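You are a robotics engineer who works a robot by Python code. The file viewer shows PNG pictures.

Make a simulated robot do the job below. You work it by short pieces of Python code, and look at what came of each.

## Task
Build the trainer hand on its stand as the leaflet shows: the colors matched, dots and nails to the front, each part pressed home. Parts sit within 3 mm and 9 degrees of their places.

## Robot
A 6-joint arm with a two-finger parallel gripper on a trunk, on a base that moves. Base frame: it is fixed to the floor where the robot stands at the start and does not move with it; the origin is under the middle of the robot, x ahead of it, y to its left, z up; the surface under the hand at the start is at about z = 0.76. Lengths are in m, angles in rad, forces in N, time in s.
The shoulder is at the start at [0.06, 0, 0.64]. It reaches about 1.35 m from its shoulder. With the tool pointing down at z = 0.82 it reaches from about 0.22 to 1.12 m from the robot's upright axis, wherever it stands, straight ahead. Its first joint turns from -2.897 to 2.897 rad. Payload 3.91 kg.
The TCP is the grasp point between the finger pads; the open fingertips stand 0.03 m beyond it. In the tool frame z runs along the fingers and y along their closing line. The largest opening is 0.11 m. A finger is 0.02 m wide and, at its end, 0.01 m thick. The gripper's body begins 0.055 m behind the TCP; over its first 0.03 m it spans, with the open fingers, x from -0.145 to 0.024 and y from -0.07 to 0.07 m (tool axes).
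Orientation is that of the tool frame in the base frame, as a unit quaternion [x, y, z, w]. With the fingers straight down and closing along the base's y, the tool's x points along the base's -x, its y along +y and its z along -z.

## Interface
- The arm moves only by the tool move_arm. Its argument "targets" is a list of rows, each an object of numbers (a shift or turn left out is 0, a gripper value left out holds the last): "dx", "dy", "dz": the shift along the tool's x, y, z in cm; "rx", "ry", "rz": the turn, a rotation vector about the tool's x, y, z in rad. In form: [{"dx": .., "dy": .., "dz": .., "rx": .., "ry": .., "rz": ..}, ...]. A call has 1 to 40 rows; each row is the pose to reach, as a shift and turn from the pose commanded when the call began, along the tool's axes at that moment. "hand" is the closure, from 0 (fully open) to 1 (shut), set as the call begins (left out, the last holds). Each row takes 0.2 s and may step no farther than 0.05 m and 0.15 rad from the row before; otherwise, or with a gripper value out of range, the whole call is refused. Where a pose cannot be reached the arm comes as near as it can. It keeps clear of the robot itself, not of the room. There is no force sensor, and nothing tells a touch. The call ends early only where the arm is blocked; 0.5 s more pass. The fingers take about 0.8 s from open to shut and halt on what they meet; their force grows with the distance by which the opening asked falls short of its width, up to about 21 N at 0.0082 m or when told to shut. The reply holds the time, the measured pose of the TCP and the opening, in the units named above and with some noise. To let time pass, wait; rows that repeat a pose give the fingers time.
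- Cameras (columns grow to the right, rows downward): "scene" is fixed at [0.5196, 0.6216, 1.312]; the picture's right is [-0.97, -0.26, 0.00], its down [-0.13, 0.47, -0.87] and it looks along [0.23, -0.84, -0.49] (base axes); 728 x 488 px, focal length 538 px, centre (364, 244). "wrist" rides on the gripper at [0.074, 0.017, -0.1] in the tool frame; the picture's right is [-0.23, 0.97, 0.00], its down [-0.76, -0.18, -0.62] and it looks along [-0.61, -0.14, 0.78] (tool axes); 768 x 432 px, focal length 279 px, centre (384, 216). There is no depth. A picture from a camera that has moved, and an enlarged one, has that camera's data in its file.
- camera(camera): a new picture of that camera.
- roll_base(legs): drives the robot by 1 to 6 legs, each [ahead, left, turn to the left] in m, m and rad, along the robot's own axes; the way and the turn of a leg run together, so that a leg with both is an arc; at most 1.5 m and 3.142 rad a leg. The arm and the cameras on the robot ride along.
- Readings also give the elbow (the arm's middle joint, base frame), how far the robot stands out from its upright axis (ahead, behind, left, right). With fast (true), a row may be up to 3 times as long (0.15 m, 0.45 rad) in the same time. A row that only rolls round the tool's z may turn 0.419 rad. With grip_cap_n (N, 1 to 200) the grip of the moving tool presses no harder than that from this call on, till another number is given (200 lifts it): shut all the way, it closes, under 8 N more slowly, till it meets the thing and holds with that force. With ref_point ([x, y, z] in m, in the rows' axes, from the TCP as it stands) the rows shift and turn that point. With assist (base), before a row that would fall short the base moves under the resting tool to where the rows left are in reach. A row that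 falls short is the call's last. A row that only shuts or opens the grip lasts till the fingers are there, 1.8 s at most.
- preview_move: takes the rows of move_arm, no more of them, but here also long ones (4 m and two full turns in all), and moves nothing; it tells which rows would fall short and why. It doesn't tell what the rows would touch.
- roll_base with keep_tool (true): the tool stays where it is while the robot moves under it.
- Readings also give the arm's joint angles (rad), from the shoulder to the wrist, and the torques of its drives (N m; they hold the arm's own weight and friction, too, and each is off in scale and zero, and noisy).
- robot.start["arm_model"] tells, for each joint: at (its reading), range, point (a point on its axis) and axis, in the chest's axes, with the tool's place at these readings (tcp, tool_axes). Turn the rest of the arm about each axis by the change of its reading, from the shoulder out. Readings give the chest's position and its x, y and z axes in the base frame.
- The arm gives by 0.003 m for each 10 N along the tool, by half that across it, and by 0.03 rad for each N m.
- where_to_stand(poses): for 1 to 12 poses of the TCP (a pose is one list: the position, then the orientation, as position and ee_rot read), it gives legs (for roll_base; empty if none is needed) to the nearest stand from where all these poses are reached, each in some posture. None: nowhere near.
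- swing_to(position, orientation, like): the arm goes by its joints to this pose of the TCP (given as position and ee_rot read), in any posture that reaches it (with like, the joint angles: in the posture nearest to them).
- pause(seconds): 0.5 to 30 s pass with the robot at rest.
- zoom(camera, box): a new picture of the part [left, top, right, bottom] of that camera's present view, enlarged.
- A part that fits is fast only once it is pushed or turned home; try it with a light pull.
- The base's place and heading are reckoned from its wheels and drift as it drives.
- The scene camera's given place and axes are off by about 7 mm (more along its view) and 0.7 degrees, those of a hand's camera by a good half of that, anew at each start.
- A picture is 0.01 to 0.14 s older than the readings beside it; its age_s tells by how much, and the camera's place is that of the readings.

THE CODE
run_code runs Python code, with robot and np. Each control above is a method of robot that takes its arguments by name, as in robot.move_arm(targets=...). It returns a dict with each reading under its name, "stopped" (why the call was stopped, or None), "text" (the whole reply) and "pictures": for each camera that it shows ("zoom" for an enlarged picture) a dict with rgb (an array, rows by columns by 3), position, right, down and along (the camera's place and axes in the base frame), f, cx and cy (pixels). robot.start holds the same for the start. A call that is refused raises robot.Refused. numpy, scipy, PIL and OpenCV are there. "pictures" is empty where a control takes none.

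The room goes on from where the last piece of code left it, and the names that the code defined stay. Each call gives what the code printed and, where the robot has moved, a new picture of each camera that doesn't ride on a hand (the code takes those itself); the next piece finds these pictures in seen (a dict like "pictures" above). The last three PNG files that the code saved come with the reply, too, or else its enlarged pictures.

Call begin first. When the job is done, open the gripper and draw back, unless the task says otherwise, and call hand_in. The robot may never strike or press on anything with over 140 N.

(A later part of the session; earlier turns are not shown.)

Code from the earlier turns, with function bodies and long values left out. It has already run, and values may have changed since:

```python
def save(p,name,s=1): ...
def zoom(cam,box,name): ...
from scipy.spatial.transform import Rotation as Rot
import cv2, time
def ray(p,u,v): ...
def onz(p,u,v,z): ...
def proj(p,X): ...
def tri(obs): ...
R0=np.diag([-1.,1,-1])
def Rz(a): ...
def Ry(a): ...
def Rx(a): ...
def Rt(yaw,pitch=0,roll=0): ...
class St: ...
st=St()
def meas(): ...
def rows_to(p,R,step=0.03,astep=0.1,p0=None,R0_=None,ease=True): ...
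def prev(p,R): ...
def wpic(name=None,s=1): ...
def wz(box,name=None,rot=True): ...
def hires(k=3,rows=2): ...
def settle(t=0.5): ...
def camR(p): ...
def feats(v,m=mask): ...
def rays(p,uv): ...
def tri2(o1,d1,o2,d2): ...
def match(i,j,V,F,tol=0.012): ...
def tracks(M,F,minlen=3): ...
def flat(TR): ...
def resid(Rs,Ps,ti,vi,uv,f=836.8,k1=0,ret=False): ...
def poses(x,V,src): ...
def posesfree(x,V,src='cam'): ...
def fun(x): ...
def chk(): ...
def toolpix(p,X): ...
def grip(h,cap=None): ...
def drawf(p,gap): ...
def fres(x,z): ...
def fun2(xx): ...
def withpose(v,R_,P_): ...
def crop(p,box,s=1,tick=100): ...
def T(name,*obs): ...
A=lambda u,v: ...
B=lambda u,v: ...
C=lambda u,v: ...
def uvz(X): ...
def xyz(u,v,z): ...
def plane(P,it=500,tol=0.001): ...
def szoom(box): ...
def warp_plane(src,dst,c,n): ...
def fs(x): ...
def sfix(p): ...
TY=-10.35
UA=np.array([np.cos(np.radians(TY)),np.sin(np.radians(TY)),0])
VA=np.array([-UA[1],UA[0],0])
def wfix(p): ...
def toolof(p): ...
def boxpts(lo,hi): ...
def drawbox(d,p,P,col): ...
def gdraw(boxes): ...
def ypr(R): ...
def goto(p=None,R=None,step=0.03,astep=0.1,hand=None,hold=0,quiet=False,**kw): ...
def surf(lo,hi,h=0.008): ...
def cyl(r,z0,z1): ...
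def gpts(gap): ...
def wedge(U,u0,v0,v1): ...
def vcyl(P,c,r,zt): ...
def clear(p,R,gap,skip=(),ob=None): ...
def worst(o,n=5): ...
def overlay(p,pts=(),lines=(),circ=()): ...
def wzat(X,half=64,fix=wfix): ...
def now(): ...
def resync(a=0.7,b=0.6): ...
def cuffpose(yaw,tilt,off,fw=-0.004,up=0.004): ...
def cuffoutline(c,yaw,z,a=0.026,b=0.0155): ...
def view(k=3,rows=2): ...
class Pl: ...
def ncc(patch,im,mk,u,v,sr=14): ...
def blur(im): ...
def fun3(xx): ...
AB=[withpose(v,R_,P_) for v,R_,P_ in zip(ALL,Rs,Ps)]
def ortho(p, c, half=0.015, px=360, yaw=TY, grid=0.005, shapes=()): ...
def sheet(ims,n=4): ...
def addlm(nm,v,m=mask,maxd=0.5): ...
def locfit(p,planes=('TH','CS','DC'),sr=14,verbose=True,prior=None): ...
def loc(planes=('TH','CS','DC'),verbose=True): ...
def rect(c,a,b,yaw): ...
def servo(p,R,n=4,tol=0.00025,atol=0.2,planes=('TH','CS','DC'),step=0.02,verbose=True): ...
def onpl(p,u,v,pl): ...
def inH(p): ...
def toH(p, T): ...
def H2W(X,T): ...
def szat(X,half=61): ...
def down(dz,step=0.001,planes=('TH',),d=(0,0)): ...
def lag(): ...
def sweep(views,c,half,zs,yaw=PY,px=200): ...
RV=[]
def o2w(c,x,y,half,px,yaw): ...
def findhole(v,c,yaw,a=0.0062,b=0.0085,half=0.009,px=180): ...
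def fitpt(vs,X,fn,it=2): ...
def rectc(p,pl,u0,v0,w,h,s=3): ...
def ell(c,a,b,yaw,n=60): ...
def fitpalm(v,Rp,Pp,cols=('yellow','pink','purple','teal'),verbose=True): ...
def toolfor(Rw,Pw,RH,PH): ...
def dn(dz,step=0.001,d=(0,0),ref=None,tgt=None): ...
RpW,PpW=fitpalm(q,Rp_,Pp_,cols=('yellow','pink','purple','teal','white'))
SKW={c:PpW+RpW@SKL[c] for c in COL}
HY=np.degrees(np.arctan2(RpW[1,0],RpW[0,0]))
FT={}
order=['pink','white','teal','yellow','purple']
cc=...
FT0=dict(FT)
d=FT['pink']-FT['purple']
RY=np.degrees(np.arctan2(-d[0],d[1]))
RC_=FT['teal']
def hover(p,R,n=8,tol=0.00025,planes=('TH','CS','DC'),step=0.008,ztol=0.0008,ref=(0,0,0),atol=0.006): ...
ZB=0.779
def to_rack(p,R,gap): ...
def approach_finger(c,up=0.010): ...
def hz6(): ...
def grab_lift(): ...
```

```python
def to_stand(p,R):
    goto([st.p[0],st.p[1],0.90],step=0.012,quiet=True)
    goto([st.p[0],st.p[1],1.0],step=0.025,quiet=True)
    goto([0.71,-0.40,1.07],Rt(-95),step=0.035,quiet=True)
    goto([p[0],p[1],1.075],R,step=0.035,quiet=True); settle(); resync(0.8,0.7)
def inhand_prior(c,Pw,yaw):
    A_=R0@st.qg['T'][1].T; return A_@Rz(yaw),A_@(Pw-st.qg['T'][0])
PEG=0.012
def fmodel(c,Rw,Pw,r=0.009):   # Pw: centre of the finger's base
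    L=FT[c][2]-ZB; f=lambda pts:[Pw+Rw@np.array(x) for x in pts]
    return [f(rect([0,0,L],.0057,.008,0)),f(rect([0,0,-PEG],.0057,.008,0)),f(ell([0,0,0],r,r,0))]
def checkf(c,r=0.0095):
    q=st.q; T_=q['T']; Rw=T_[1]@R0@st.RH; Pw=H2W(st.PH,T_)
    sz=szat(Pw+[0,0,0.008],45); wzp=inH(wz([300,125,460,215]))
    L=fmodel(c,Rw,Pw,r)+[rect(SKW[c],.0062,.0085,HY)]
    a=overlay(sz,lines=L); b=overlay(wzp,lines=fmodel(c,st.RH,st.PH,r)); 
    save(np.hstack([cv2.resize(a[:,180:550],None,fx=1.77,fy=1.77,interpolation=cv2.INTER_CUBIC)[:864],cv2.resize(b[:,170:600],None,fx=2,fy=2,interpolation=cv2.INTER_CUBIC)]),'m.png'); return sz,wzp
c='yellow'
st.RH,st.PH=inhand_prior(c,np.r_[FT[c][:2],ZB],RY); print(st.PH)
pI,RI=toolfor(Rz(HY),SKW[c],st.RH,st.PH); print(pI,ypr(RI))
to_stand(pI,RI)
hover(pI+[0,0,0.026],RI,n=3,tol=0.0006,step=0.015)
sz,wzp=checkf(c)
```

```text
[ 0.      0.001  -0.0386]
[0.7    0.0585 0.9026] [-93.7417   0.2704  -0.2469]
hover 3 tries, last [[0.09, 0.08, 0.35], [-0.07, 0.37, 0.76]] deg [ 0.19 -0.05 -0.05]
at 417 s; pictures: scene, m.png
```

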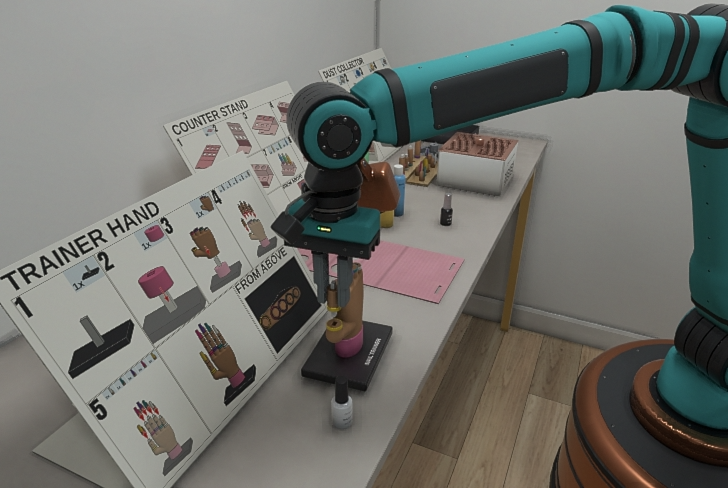

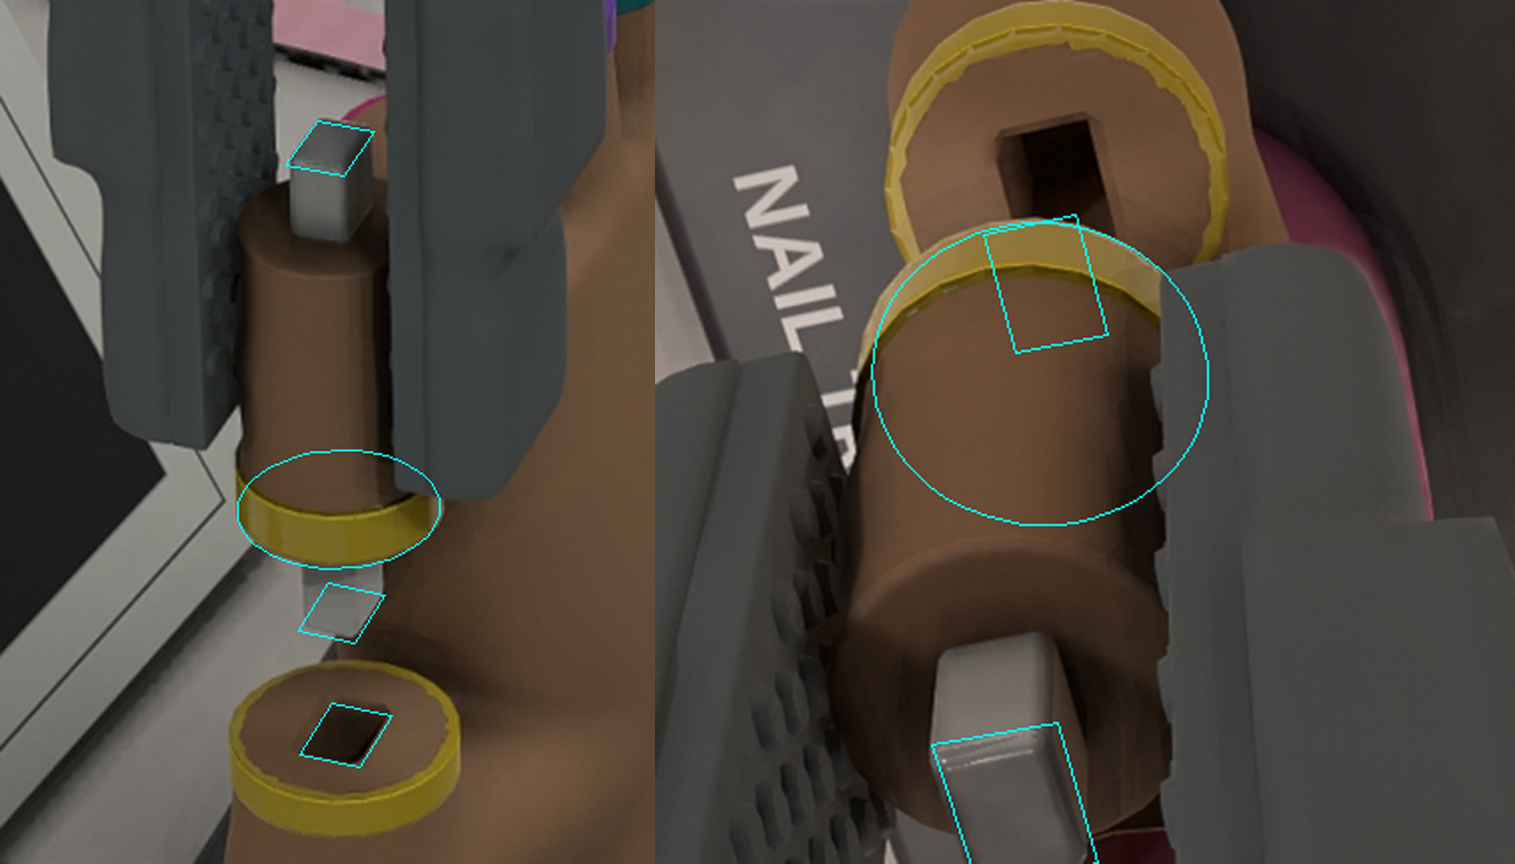

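```python
st.PH=st.PH+[0,-0.00015,0]
def insert_start(tgt,endH,gapz=0.0015,steps=(0.002,0.0015,0.002,0.003)):
    # endH: leading end of the part in the hand frame; tgt: where it meets the mate
    pE,RI=toolfor(Rz(HY),tgt,st.RH,endH); st.ref=endH; st.tgt=tgt
    hover(pE+[0,0,gapz],RI,n=12,ref=endH,step=0.005,ztol=0.0007)
    for dz in steps:
        dn(dz)
        if lag()>0.0018: print('BLOCKED'); return False
    return True
ok=insert_start(SKW[c],st.PH+st.RH@[0,0,-PEG]); checkf(c);
```

```text
hover 4 tries, last [[0.72, 0.61, 0.16], [-0.04, 0.04, 0.38]] deg [ 0.16 -0.08 -0.07]
lag 0.12 | part end - target mm [ 0.21  0.04 -0.38] deg [-0.36 -0.12 -0.06] tq -0.28 -37.1 -27.39 -0.09 -0.01 gap 0.017
lag 0.98 | part end - target mm [ 0.34  0.15 -1.02] deg [-0.39 -0.1  -0.07] tq 0.35 -36.44 -26.64 -0.09 -0.14 gap 0.017
lag 0.21 | part end - target mm [ 0.11 -0.06 -3.79] deg [-0.39 -0.05 -0.06] tq -2.02 -36.0 -27.15 0.6 -0.22 gap 0.017
lag 0.69 | part end - target mm [ 0.31 -0.09 -6.31] deg [-0.28  0.03 -0.08] tq -1.08 -35.76 -27.58 0.21 -0.28 gap 0.017
at 427 s; pictures: scene, m.png
```

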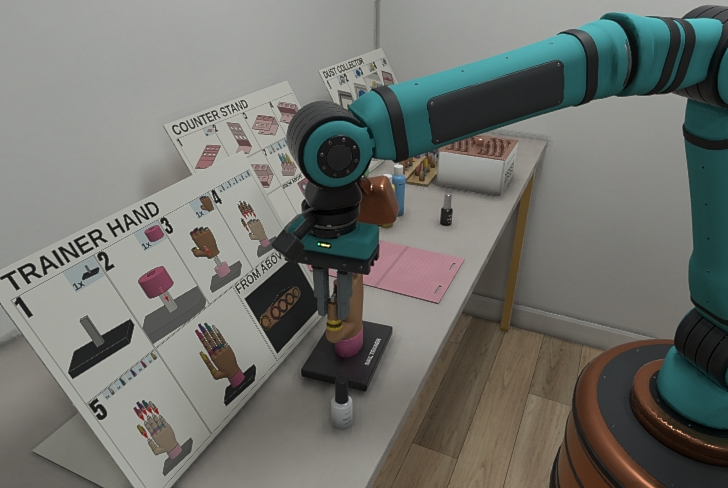

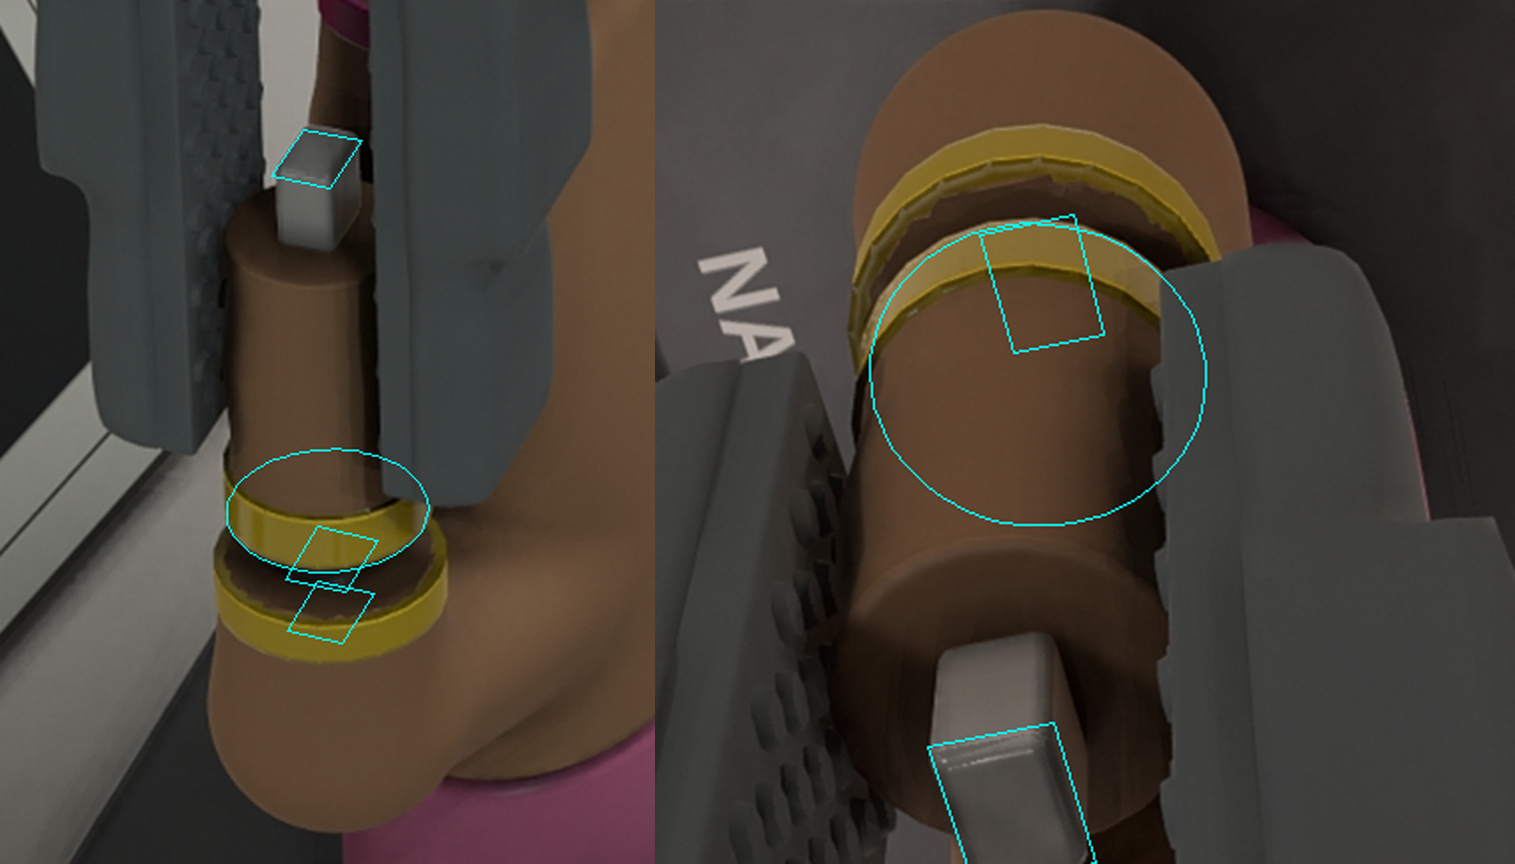

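```python
def press(maxlag=0.006,n=12):
    for i in range(n):
        dn(0.0015 if lag()<0.002 else 0.002)
        if lag()>maxlag: break
    return st.q['T'][0][2]
def pulltest(want=0.002):
    z0=st.q['T'][0][2]; dn(-(lag()-0.0003),0.003)
    for i in range(3):
        dn(-0.001)
        if lag()<-want or st.q['T'][0][2]-z0>0.001: break
    rise=st.q['T'][0][2]-z0; print('PULL: rise %.2f mm, lag %.2f'%(rise*1e3,lag()*1e3)); return rise
press(); h1=wz([300,125,460,215])['rgb']; pulltest(); checkf(c);
```

```text
lag 0.53 | part end - target mm [ 0.33 -0.06 -7.97] deg [-0.33 -0.   -0.08] tq -1.72 -36.2 -27.14 0.37 -0.3 gap 0.017
lag 0.64 | part end - target mm [ 0.2  -0.08 -9.36] deg [-0.36  0.   -0.05] tq -2.28 -35.87 -27.33 0.52 -0.41 gap 0.017
lag 0.64 | part end - target mm [  0.2   -0.07 -10.86] deg [-0.35  0.01 -0.06] tq -1.94 -36.15 -26.61 0.62 -0.57 gap 0.017
lag 1.50 | part end - target mm [  0.4   -0.38 -11.5 ] deg [-0.1  -0.12 -0.06] tq -0.94 -34.47 -25.82 0.22 -0.26 gap 0.017
lag 2.99 | part end - target mm [  0.4   -0.37 -11.51] deg [-0.14 -0.13 -0.07] tq -1.19 -32.03 -24.04 0.44 -0.38 gap 0.017
lag 4.98 | part end - target mm [  0.35  -0.38 -11.52] deg [-0.12 -0.28 -0.08] tq -1.98 -29.98 -18.64 0.69 0.24 gap 0.017
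lag 6.95 | part end - target mm [  0.37  -0.38 -11.54] deg [-0.17 -0.2  -0.08] tq -1.27 -26.65 -16.88 0.52 -0.38 gap 0.017
lag 0.40 | part end - target mm [  0.4   -0.42 -11.44] deg [-0.17 -0.1  -0.09] tq -1.99 -37.32 -27.48 0.52 -0.38 gap 0.017
lag -0.59 | part end - target mm [  0.37  -0.43 -11.43] deg [-0.15 -0.19 -0.08] tq -1.57 -39.57 -27.1 0.68 0.28 gap 0.017
lag -1.59 | part end - target mm [  0.4   -0.44 -11.43] deg [-0.18 -0.1  -0.11] tq -2.24 -39.38 -32.04 0.57 -0.32 gap 0.017
lag -2.58 | part end - target mm [  0.37  -0.45 -11.42] deg [-0.18 -0.16 -0.11] tq -2.71 -41.84 -31.23 0.74 0.26 gap 0.017
PULL: rise 0.12 mm, lag -2.58
at 439 s; pictures: scene, m.png
```

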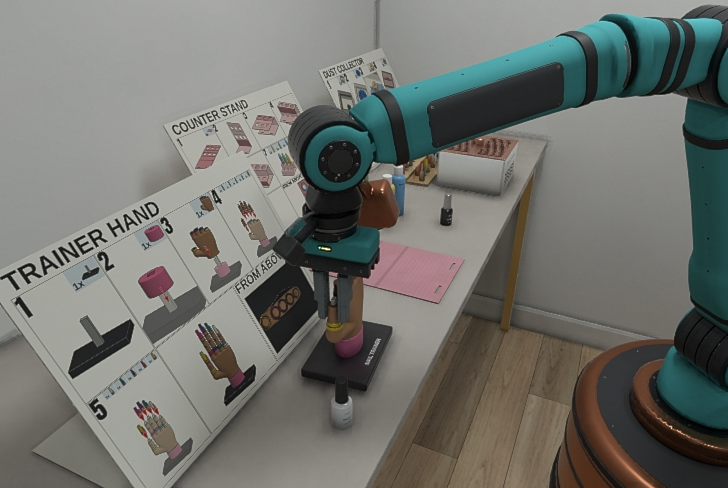

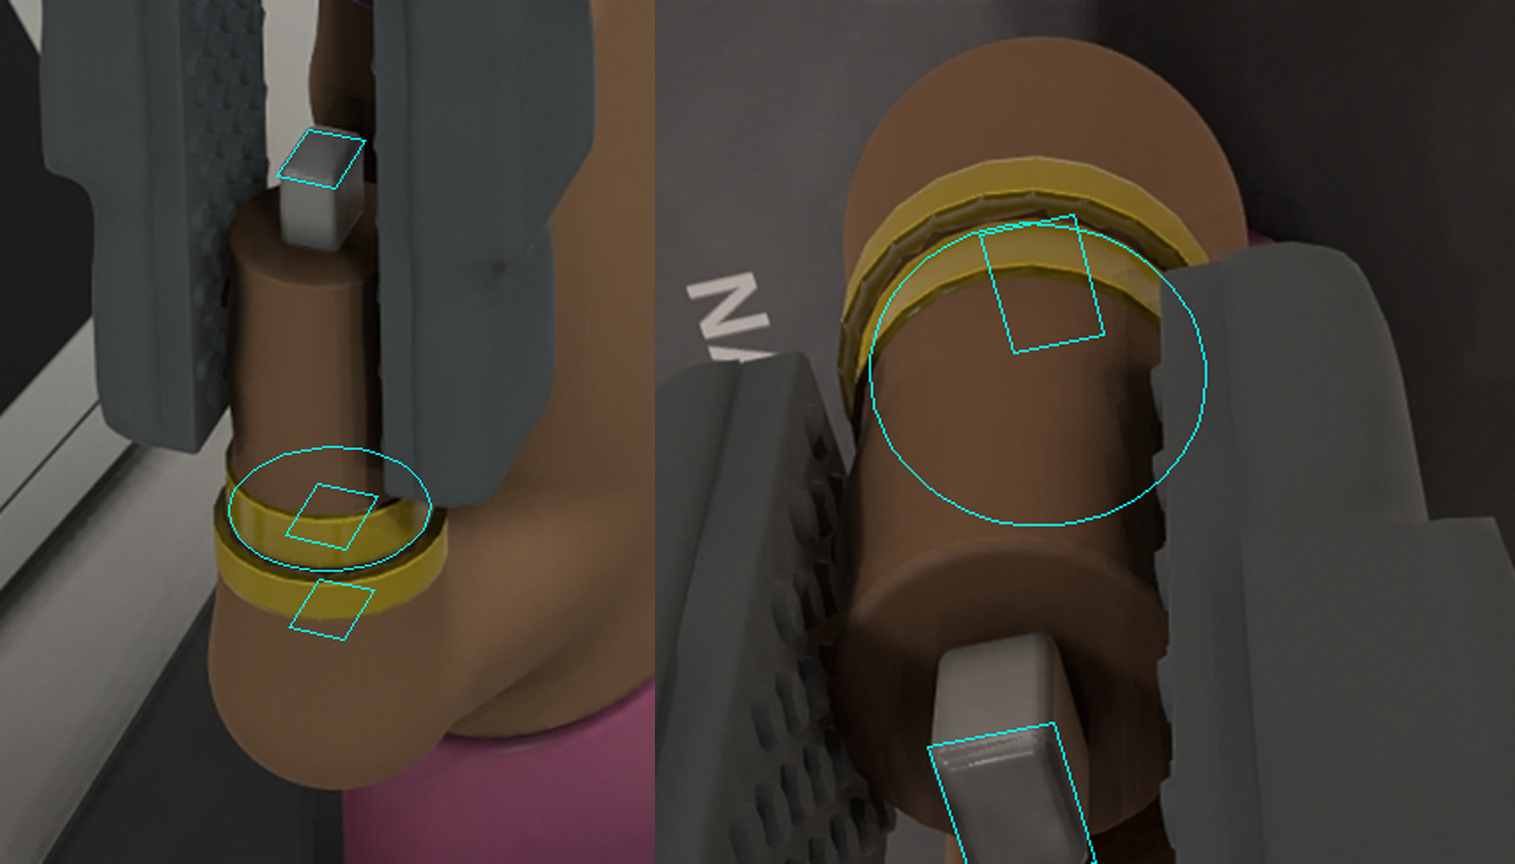

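```python
SEAT={}
def release(c,gap=0.029,rise=0.06):
    dn(-lag()+0.0003); SEAT[c]=(H2W(st.PH,st.q['T']),st.q['T'][1]@R0@st.RH)
    grip(1-gap/0.11,200); goto(st.p+[0,0,0.02],step=0.005,quiet=True); goto(st.p+[0,0,rise-0.02],step=0.012,quiet=True)
release('yellow'); q=loc(); fitpalm(q,RpW,PpW,cols=('pink','purple','teal','white')); TH_views=[q]
save(szat(SKW['yellow']+[0,0,0.02],70),'z0.png')
c='white'; approach_finger(c,0.009)
save(st.q,'w.png',0.5); save(szat(np.r_[FT[c][:2],0.80],45),'z.png')
```

```text
lag 0.28 | part end - target mm [  0.39  -0.43 -11.44] deg [-0.2  -0.11 -0.11] tq -1.67 -36.48 -28.23 0.61 -0.27 gap 0.017
gap 0.0291 None
loc {'TH': 90, 'CS': 0, 'DC': 0} res px 0.07 drot mrad [ 0.7 -0.1 -1.3] dpos mm [ 1.68 -1.06 -0.05]
res [ 0.1  0.4 -0.4 -1.6  0.6  2.1 -0.2 -0.9] foot [ 0.6948 -0.0156  0.8076] ypr [-2.99  0.2  -5.44]
[('fing-table', 28), ('fing-DC', 69), ('body-DC', 84)]
hover 1 tries, last [[0.57, 0.1, 0.21]] deg [-0.24 -0.14  0.12]
hover 1 tries, last [[-0.08, -0.4, -0.01]] deg [-0.25 -0.09  0.1 ]
at 457 s; pictures: scene, z0.png, w.png, z.png
```

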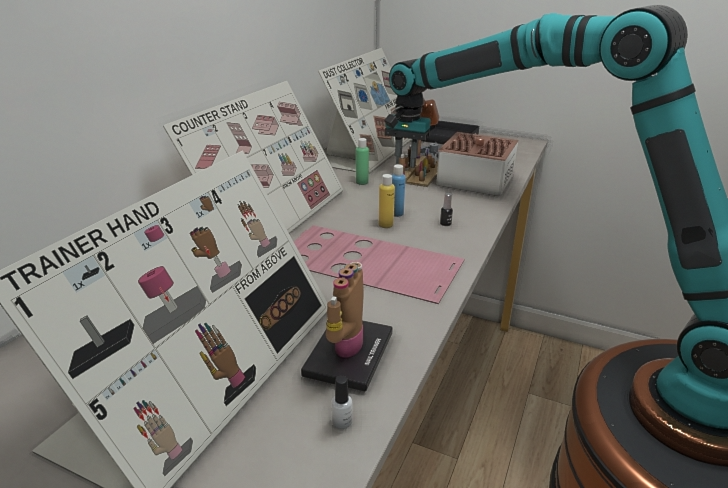

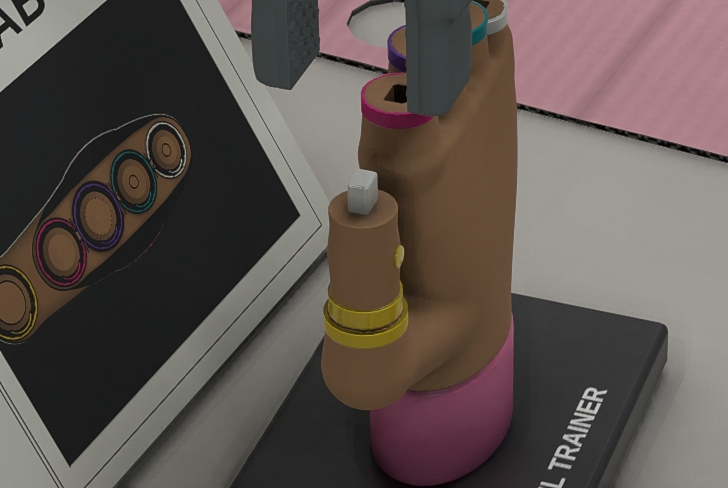

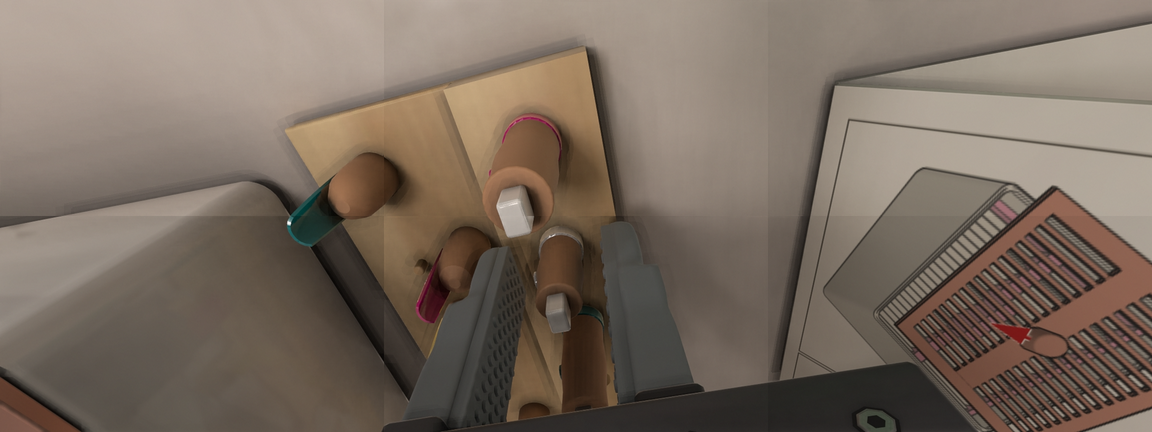

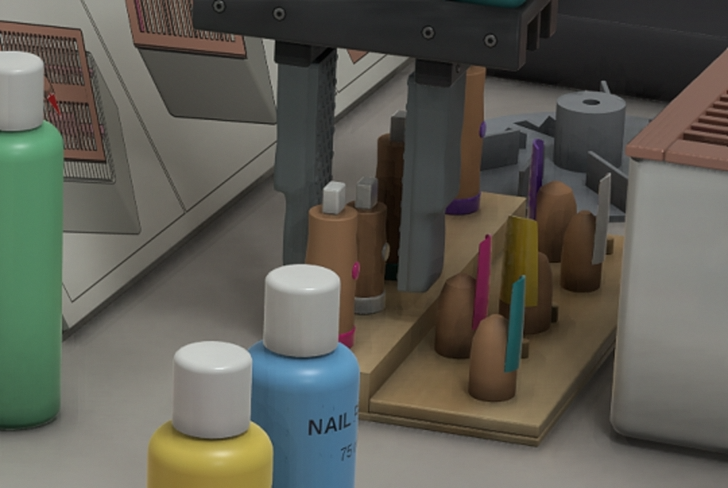

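```python
def fetch_finger(c):
    grab_lift()
    st.RH,st.PH=inhand_prior(c,np.r_[FT[c][:2],ZB],RY); print('in hand',st.PH)
    pI,RI=toolfor(Rz(HY),SKW[c],st.RH,st.PH)
    to_stand(pI,RI); hover(pI+[0,0,0.035],RI,n=2,tol=0.0008,step=0.015); look_finger(c)
def look_finger(c):
    q=st.q; T_=q['T']; L=FT[c][2]-ZB; top=st.PH+st.RH@[0,0,L]; end=st.PH+st.RH@[0,0,-PEG]
    w1=inH(wz([316,170,444,242])); w2=inH(wz([316,120,444,192])); sz=szat(H2W(st.PH,T_)+[0,0,0.008],45); sH=toH(sz,T_)
    r_=findhole(q,SKW[c],HY); print('socket seen - mapped mm',None if r_ is None else np.round((r_[0]-SKW[c])*1e3,2))
    ims=[ortho(w1,top,0.008,400,0,0.002,[rect(top,.008,.0057,0)]),ortho(w2,st.PH+[0,0,0.0005],0.0125,400,0,0.002,[ell(st.PH,r,r,0) for r in(0.008,0.0095)]),ortho(q,SKW[c],0.008,400,HY-90,0.002,[rect(SKW[c],.0062,.0085,HY)]),
         ortho(sH,top,0.008,400,0,0.002,[rect(top,.008,.0057,0)]),ortho(sH,end,0.008,400,0,0.002,[rect(end,.008,.0057,0)]),ortho(sz,SKW[c],0.008,400,HY-90,0.002,[rect(SKW[c],.0062,.0085,HY)])]
    save(sheet(ims,3),'n.png')
fetch_finger('white')
```

```text
gap 0.0141 None
gap 0.0134 None
grasp pose err [ 0.05 -0.59 -0.25] [-97.2357   0.0225  -0.1436] [0.09, -40.22, 1.11, -26.34, -0.28, -0.14, 0.18]
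[ 0.16 -0.66 -0.61] [-0.33, -40.16, 1.23, -26.48, -0.2, -0.21, 0.11] 0.0134
[ 0.23 -0.36 -0.65] [-0.22, -39.99, 0.48, -26.76, -0.01, -0.25, 0.09] 0.0134
[-0.24  0.28 -0.52] [0.12, -39.99, 0.24, -26.65, -0.14, -0.21, 0.13] 0.0134
in hand [-0.0005  0.0004 -0.0387]
hover 2 tries, last [[0.47, -0.24, -1.34], [-0.46, -0.04, 0.09]] deg [ 0.16  0.07 -0.09]
socket seen - mapped mm [ 0.05 -0.05  0.  ]
at 478 s; pictures: scene, m.png, n.png
```

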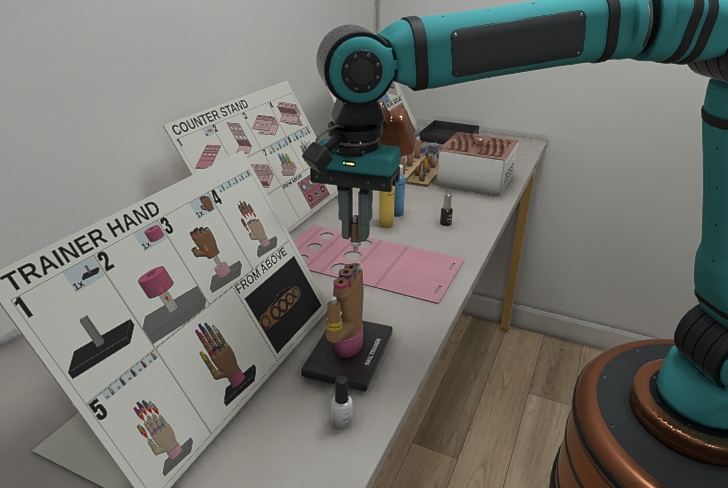

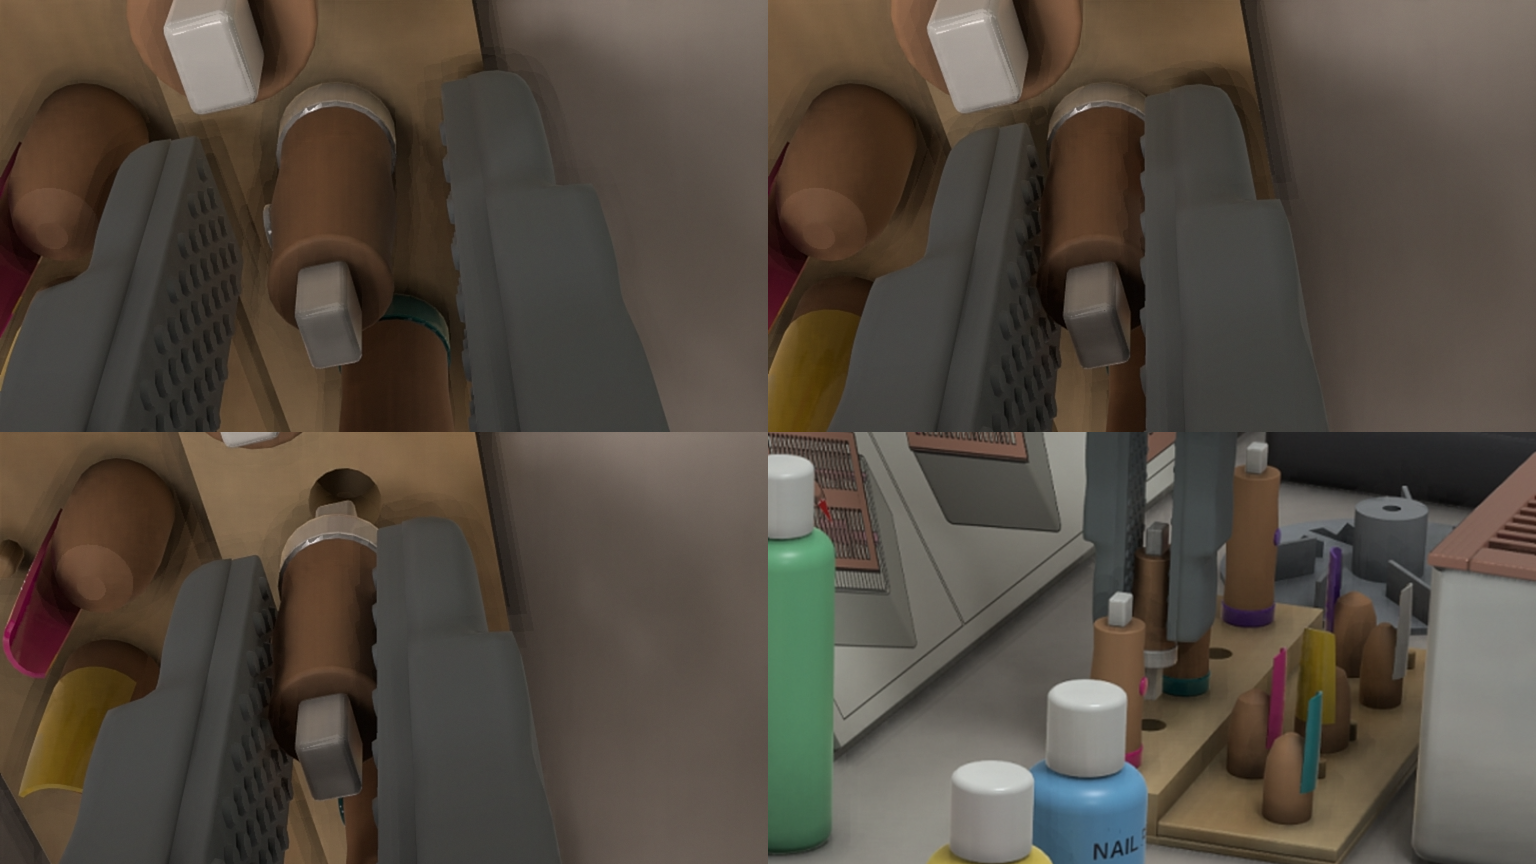

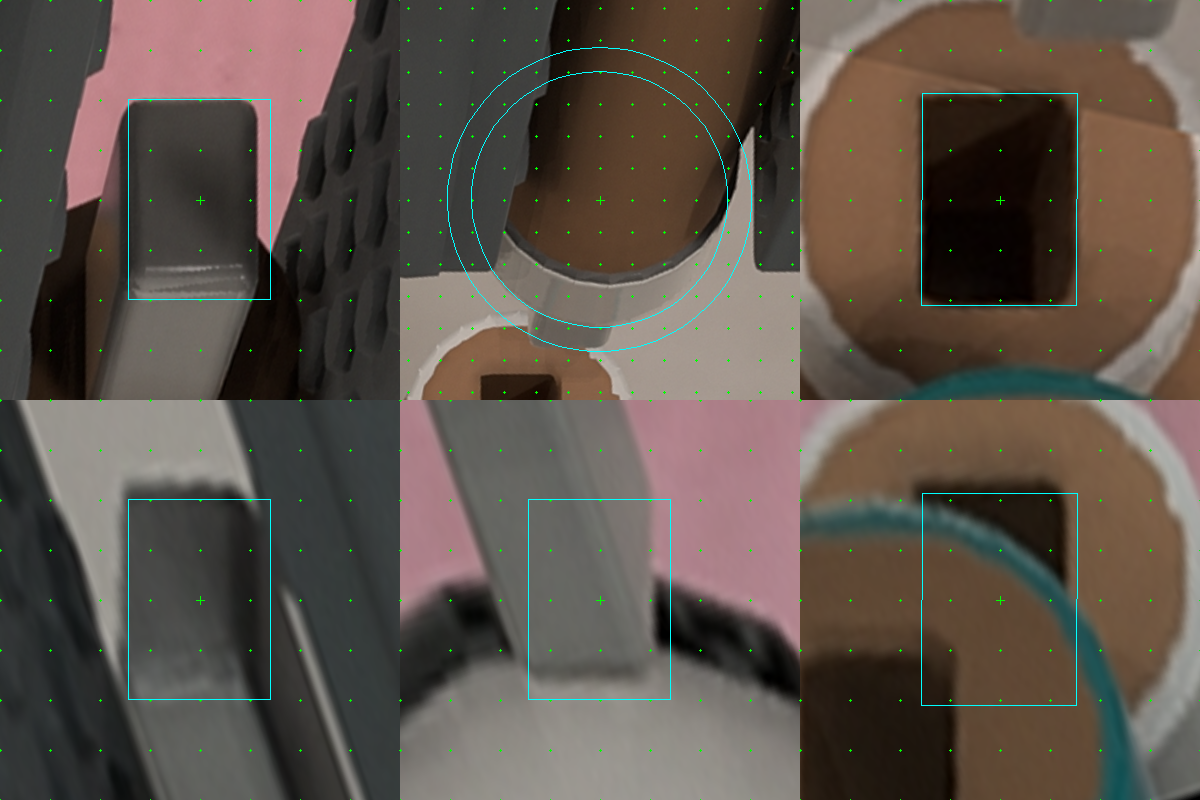

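```python
st.PH=st.PH+[0.0001,0.0003,0]
ok=insert_start(SKW[c],st.PH+st.RH@[0,0,-PEG])
if ok: dn(0.002); press(); rise=pulltest()
checkf(c,0.008);
```

```text
hover 3 tries, last [[0.89, 0.63, 0.25], [0.23, 0.04, -0.32]] deg [ 0.14  0.09 -0.12]
lag -0.04 | part end - target mm [ 0.52 -0.28 -0.54] deg [ 0.13  0.06 -0.12] tq -0.29 -33.51 -27.59 -0.07 0.07 gap 0.0134
lag -0.17 | part end - target mm [ 0.52  0.26 -2.17] deg [ 0.12  0.09 -0.1 ] tq 0.4 -33.34 -26.88 -0.07 -0.14 gap 0.0134
lag -0.44 | part end - target mm [ 0.54 -0.23 -4.44] deg [ 0.17  0.16 -0.1 ] tq -0.06 -32.8 -27.44 -0.28 -0.24 gap 0.0134
lag -0.40 | part end - target mm [ 0.5   0.33 -7.4 ] deg [-0.01  0.09 -0.1 ] tq -1.59 -32.12 -27.35 0.39 -0.26 gap 0.0134
lag -0.53 | part end - target mm [ 0.52 -0.02 -9.53] deg [ 0.17  0.15 -0.1 ] tq 0.7 -32.31 -27.53 -0.29 -0.26 gap 0.0134
lag 0.07 | part end - target mm [  0.47  -0.33 -10.43] deg [ 0.26  0.08 -0.08] tq 0.92 -32.91 -26.57 -0.33 -0.03 gap 0.0134
lag 1.03 | part end - target mm [  0.21   0.03 -10.97] deg [ 0.16 -0.   -0.09] tq 2.15 -30.09 -24.38 -0.63 -0.03 gap 0.0134
lag 2.53 | part end - target mm [  0.21   0.03 -10.97] deg [ 0.16 -0.03 -0.1 ] tq 1.49 -27.02 -21.05 -0.59 -0.02 gap 0.0134
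lag 4.51 | part end - target mm [  0.21   0.03 -10.99] deg [ 0.19 -0.06 -0.12] tq 1.46 -24.92 -18.32 -0.51 -0.06 gap 0.0134
lag 6.57 | part end - target mm [  0.28   0.05 -10.92] deg [ 0.37  0.01 -0.1 ] tq 3.13 -23.34 -16.3 -1.17 -0.07 gap 0.0134
lag 0.32 | part end - target mm [  0.25   0.04 -10.91] deg [ 0.22  0.06 -0.11] tq 0.74 -32.53 -25.85 -0.52 -0.25 gap 0.0134
lag -0.69 | part end - target mm [  0.25   0.04 -10.92] deg [ 0.22  0.08 -0.11] tq 1.61 -33.51 -28.42 -0.6 -0.18 gap 0.0134
lag -1.68 | part end - target mm [  0.25   0.05 -10.91] deg [ 0.22  0.09 -0.11] tq 1.27 -35.49 -29.87 -0.62 -0.25 gap 0.0134
lag -2.67 | part end - target mm [  0.25   0.06 -10.9 ] deg [ 0.21  0.11 -0.11] tq 1.34 -37.57 -32.39 -0.6 -0.28 gap 0.0134
PULL: rise 0.03 mm, lag -2.67
at 499 s; pictures: scene, m.png
```

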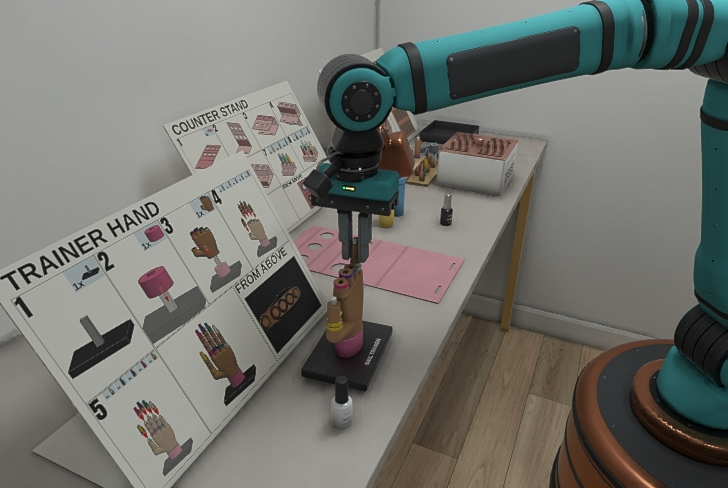

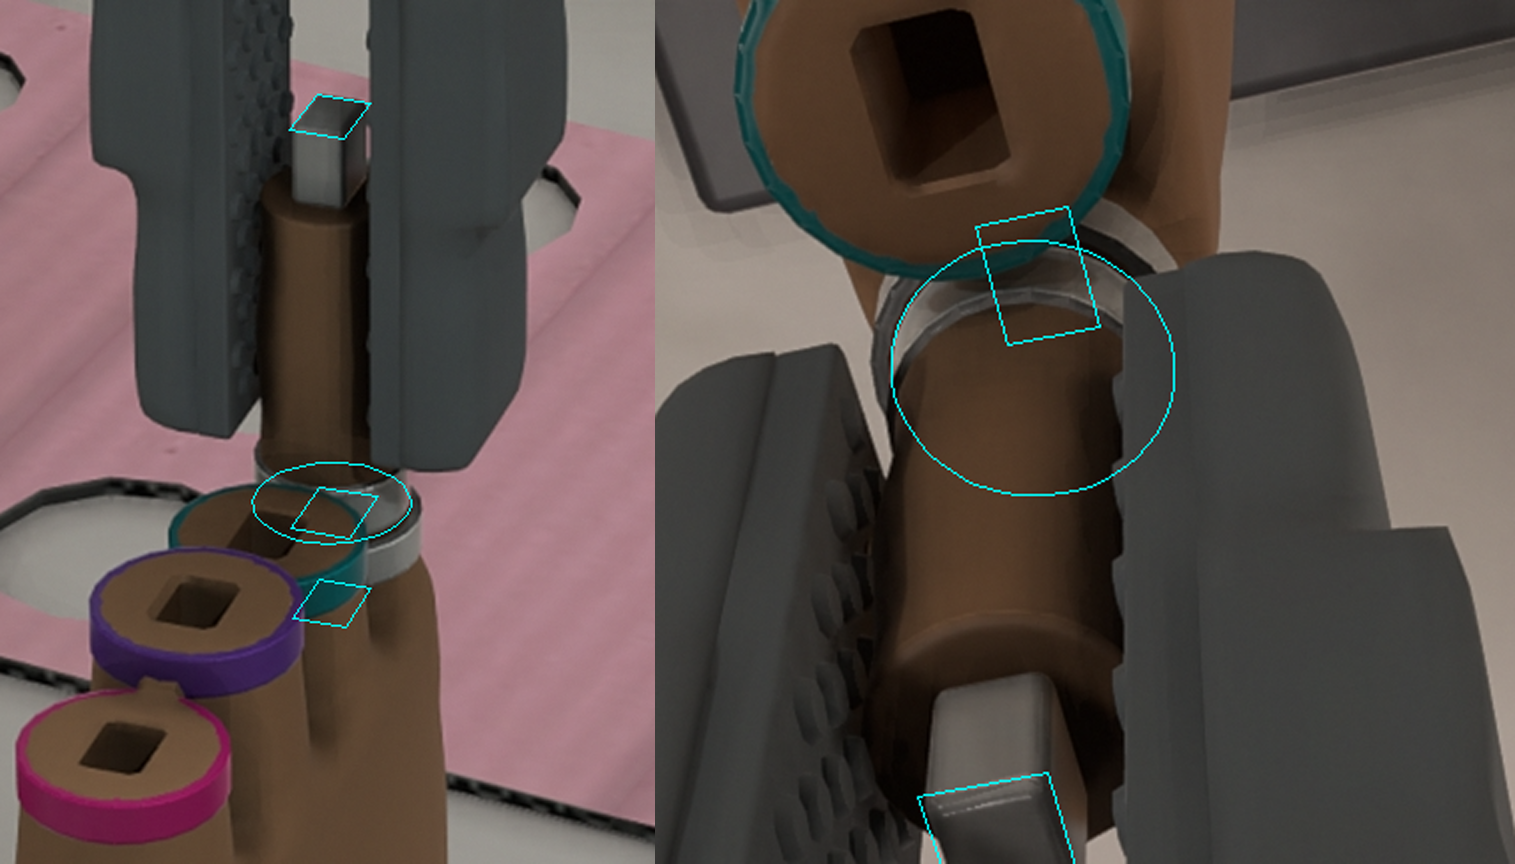

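```python
release('white',0.027,0.07); TH_views.append(loc()); save(szat(SKW['white']+[0,0,0.01],70),'z0.png')
c='teal'; approach_finger(c,0.010)
e=st.q['T'][0]-st.pG; assert np.abs(e).max()<0.001
fetch_finger(c)
```

```text
lag 0.30 | part end - target mm [  0.25   0.04 -10.9 ] deg [ 0.24  0.08 -0.11] tq 1.11 -31.61 -26.94 -0.54 -0.05 gap 0.0134
gap 0.0273 None
loc {'TH': 68, 'CS': 0, 'DC': 0} res px 0.06 drot mrad [-0.4 -0.9 -0.1] dpos mm [ 0.62 -1.68 -0.35]
[('fing-table', 29), ('fing-DC', 68), ('body-DC', 83)]
hover 1 tries, last [[0.38, -0.44, -0.15]] deg [0.2  0.11 0.1 ]
hover 2 tries, last [[1.06, -0.83, -1.29], [0.38, 0.23, -0.05]] deg [-0.15  0.07  0.12]
gap 0.0158 None
gap 0.0153 None
grasp pose err [ 0.42 -0.14 -0.63] [-97.2058   0.1278  -0.1061] [0.13, -41.5, 0.18, -26.26, -0.05, -0.2, 0.07]
[ 0.71  0.8  -0.78] [-0.07, -41.23, 0.66, -27.07, -0.14, -0.2, 0.16] 0.0152
[1.07 1.06 0.14] [0.14, -41.54, 1.09, -27.07, -0.1, -0.25, 0.21] 0.0152
[0.1  1.21 0.55] [-0.13, -41.59, 0.93, -26.92, -0.05, -0.19, 0.06] 0.0152
in hand [ 0.      0.     -0.0394]
hover 2 tries, last [[1.15, 0.18, -0.25], [0.73, -0.36, 0.18]] deg [-0.16  0.34 -0.13]
socket seen - mapped mm [ 0.05 -0.05  0.  ]
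at 539 s; pictures: scene, z0.png, m.png, n.png
```

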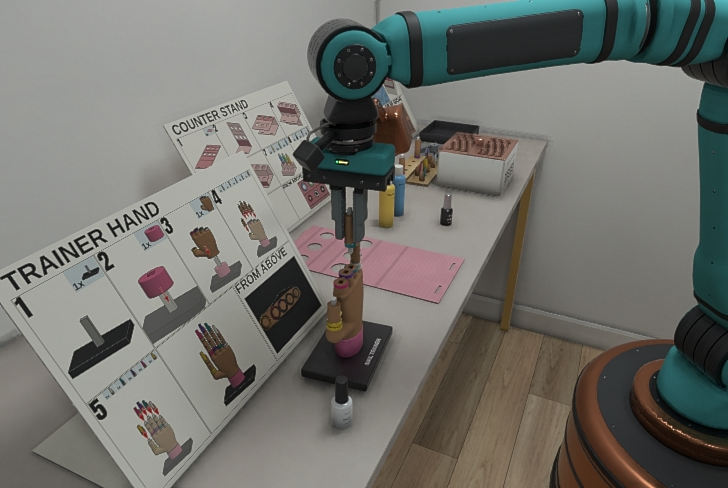

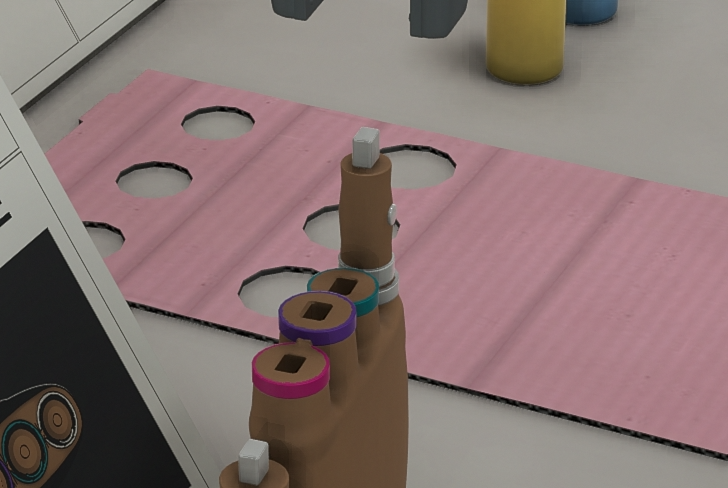

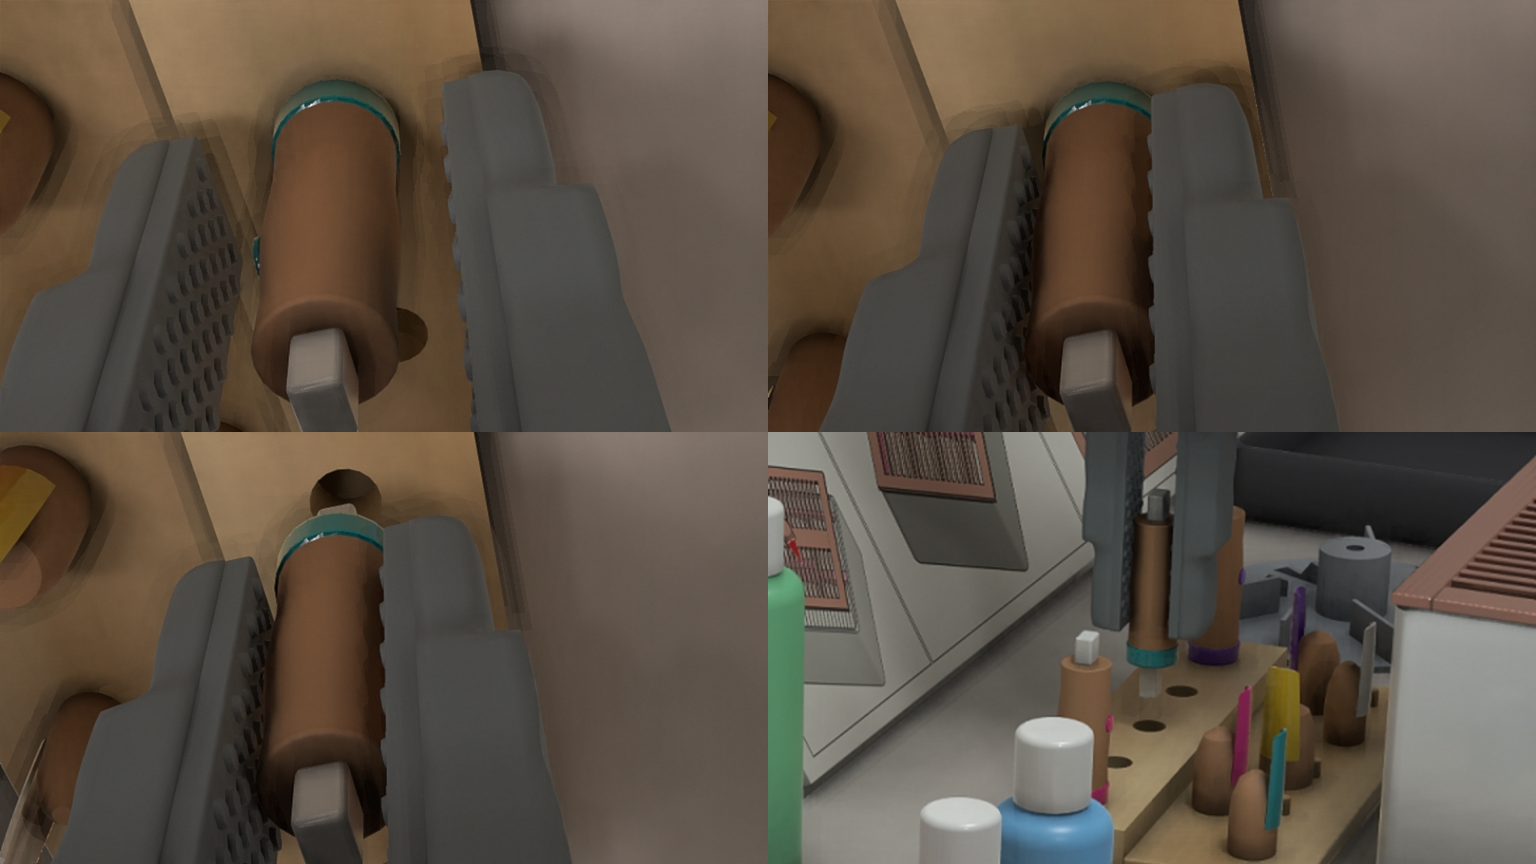

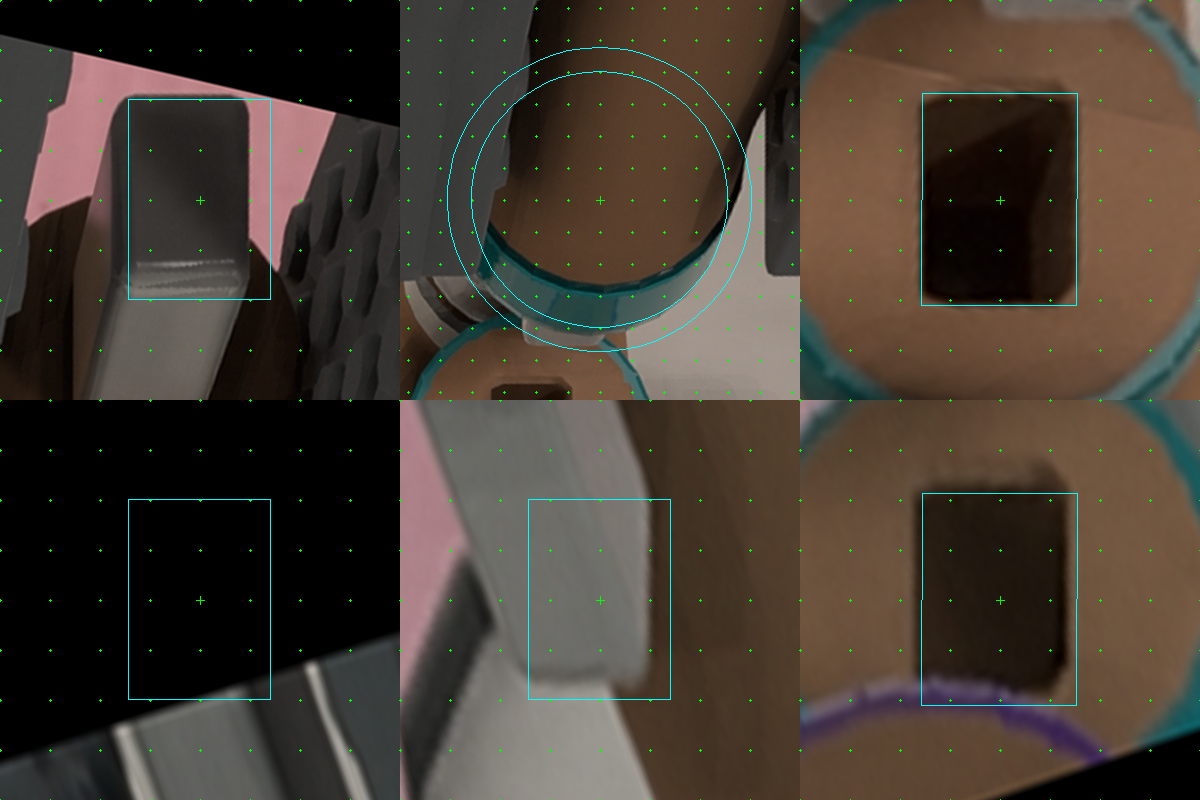

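```python
st.PH=np.array([st.PH[0]+0.0001,0.0006,st.PH[2]])
ok=insert_start(SKW[c],st.PH+st.RH@[0,0,-PEG])
if ok: dn(0.002); press(); rise=pulltest()
checkf(c,0.0085);
```

```text
hover 5 tries, last [[0.22, 1.11, 0.25], [-0.21, 0.01, 0.11]] deg [-0.26  0.03  0.26]
lag 0.38 | part end - target mm [-0.55 -0.06 -0.12] deg [-0.26  0.03  0.25] tq -0.23 -33.66 -27.38 -0.06 -0.01 gap 0.0152
lag 1.20 | part end - target mm [-0.15 -0.11 -0.8 ] deg [-0.16  0.07  0.21] tq 0.69 -31.68 -24.91 -0.18 -0.13 gap 0.0152
lag 0.32 | part end - target mm [ 0.2  -0.09 -3.68] deg [-0.07  0.02  0.27] tq 0.63 -34.3 -26.98 -0.43 0.13 gap 0.0152
lag 0.50 | part end - target mm [ 0.08 -0.09 -6.5 ] deg [-0.07  0.06  0.26] tq 1.45 -33.47 -26.64 -0.58 0.19 gap 0.0152
lag 0.55 | part end - target mm [ 0.1  -0.05 -8.45] deg [-0.1   0.07  0.25] tq 0.96 -34.23 -27.02 -0.49 0.13 gap 0.0152
lag 0.71 | part end - target mm [-0.11 -0.01 -9.78] deg [-0.06 -0.09  0.23] tq 0.75 -33.49 -26.03 -0.35 0.43 gap 0.0152
lag 1.98 | part end - target mm [ -0.13  -0.01 -10.02] deg [-0.05 -0.14  0.23] tq 0.85 -33.43 -25.23 -0.4 0.44 gap 0.0152
lag 2.49 | part end - target mm [  0.15   0.3  -11.01] deg [-0.05 -0.19  0.24] tq 0.69 -31.97 -23.35 -0.48 0.75 gap 0.0152
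lag 4.47 | part end - target mm [  0.13   0.21 -11.03] deg [-0.08 -0.08  0.27] tq 1.2 -28.4 -21.64 -0.51 0.21 gap 0.0152
lag 6.51 | part end - target mm [  0.18   0.27 -10.99] deg [-0.04 -0.2   0.22] tq 0.67 -25.82 -17.14 -0.34 0.61 gap 0.0152
lag 0.31 | part end - target mm [  0.17   0.18 -10.98] deg [-0.1   0.    0.26] tq 1.28 -34.37 -28.68 -0.6 -0.26 gap 0.0152
lag -0.69 | part end - target mm [  0.17   0.19 -10.98] deg [-0.1   0.01  0.25] tq 1.56 -35.86 -30.38 -0.58 -0.29 gap 0.0152
lag -1.70 | part end - target mm [  0.17   0.18 -10.99] deg [-0.1   0.01  0.24] tq 1.49 -36.17 -30.84 -0.58 -0.12 gap 0.0152
lag -2.69 | part end - target mm [  0.17   0.19 -10.98] deg [-0.11  0.03  0.24] tq 0.76 -37.02 -32.46 -0.55 -0.35 gap 0.0152
PULL: rise 0.01 mm, lag -2.69
at 562 s; pictures: scene, m.png
```

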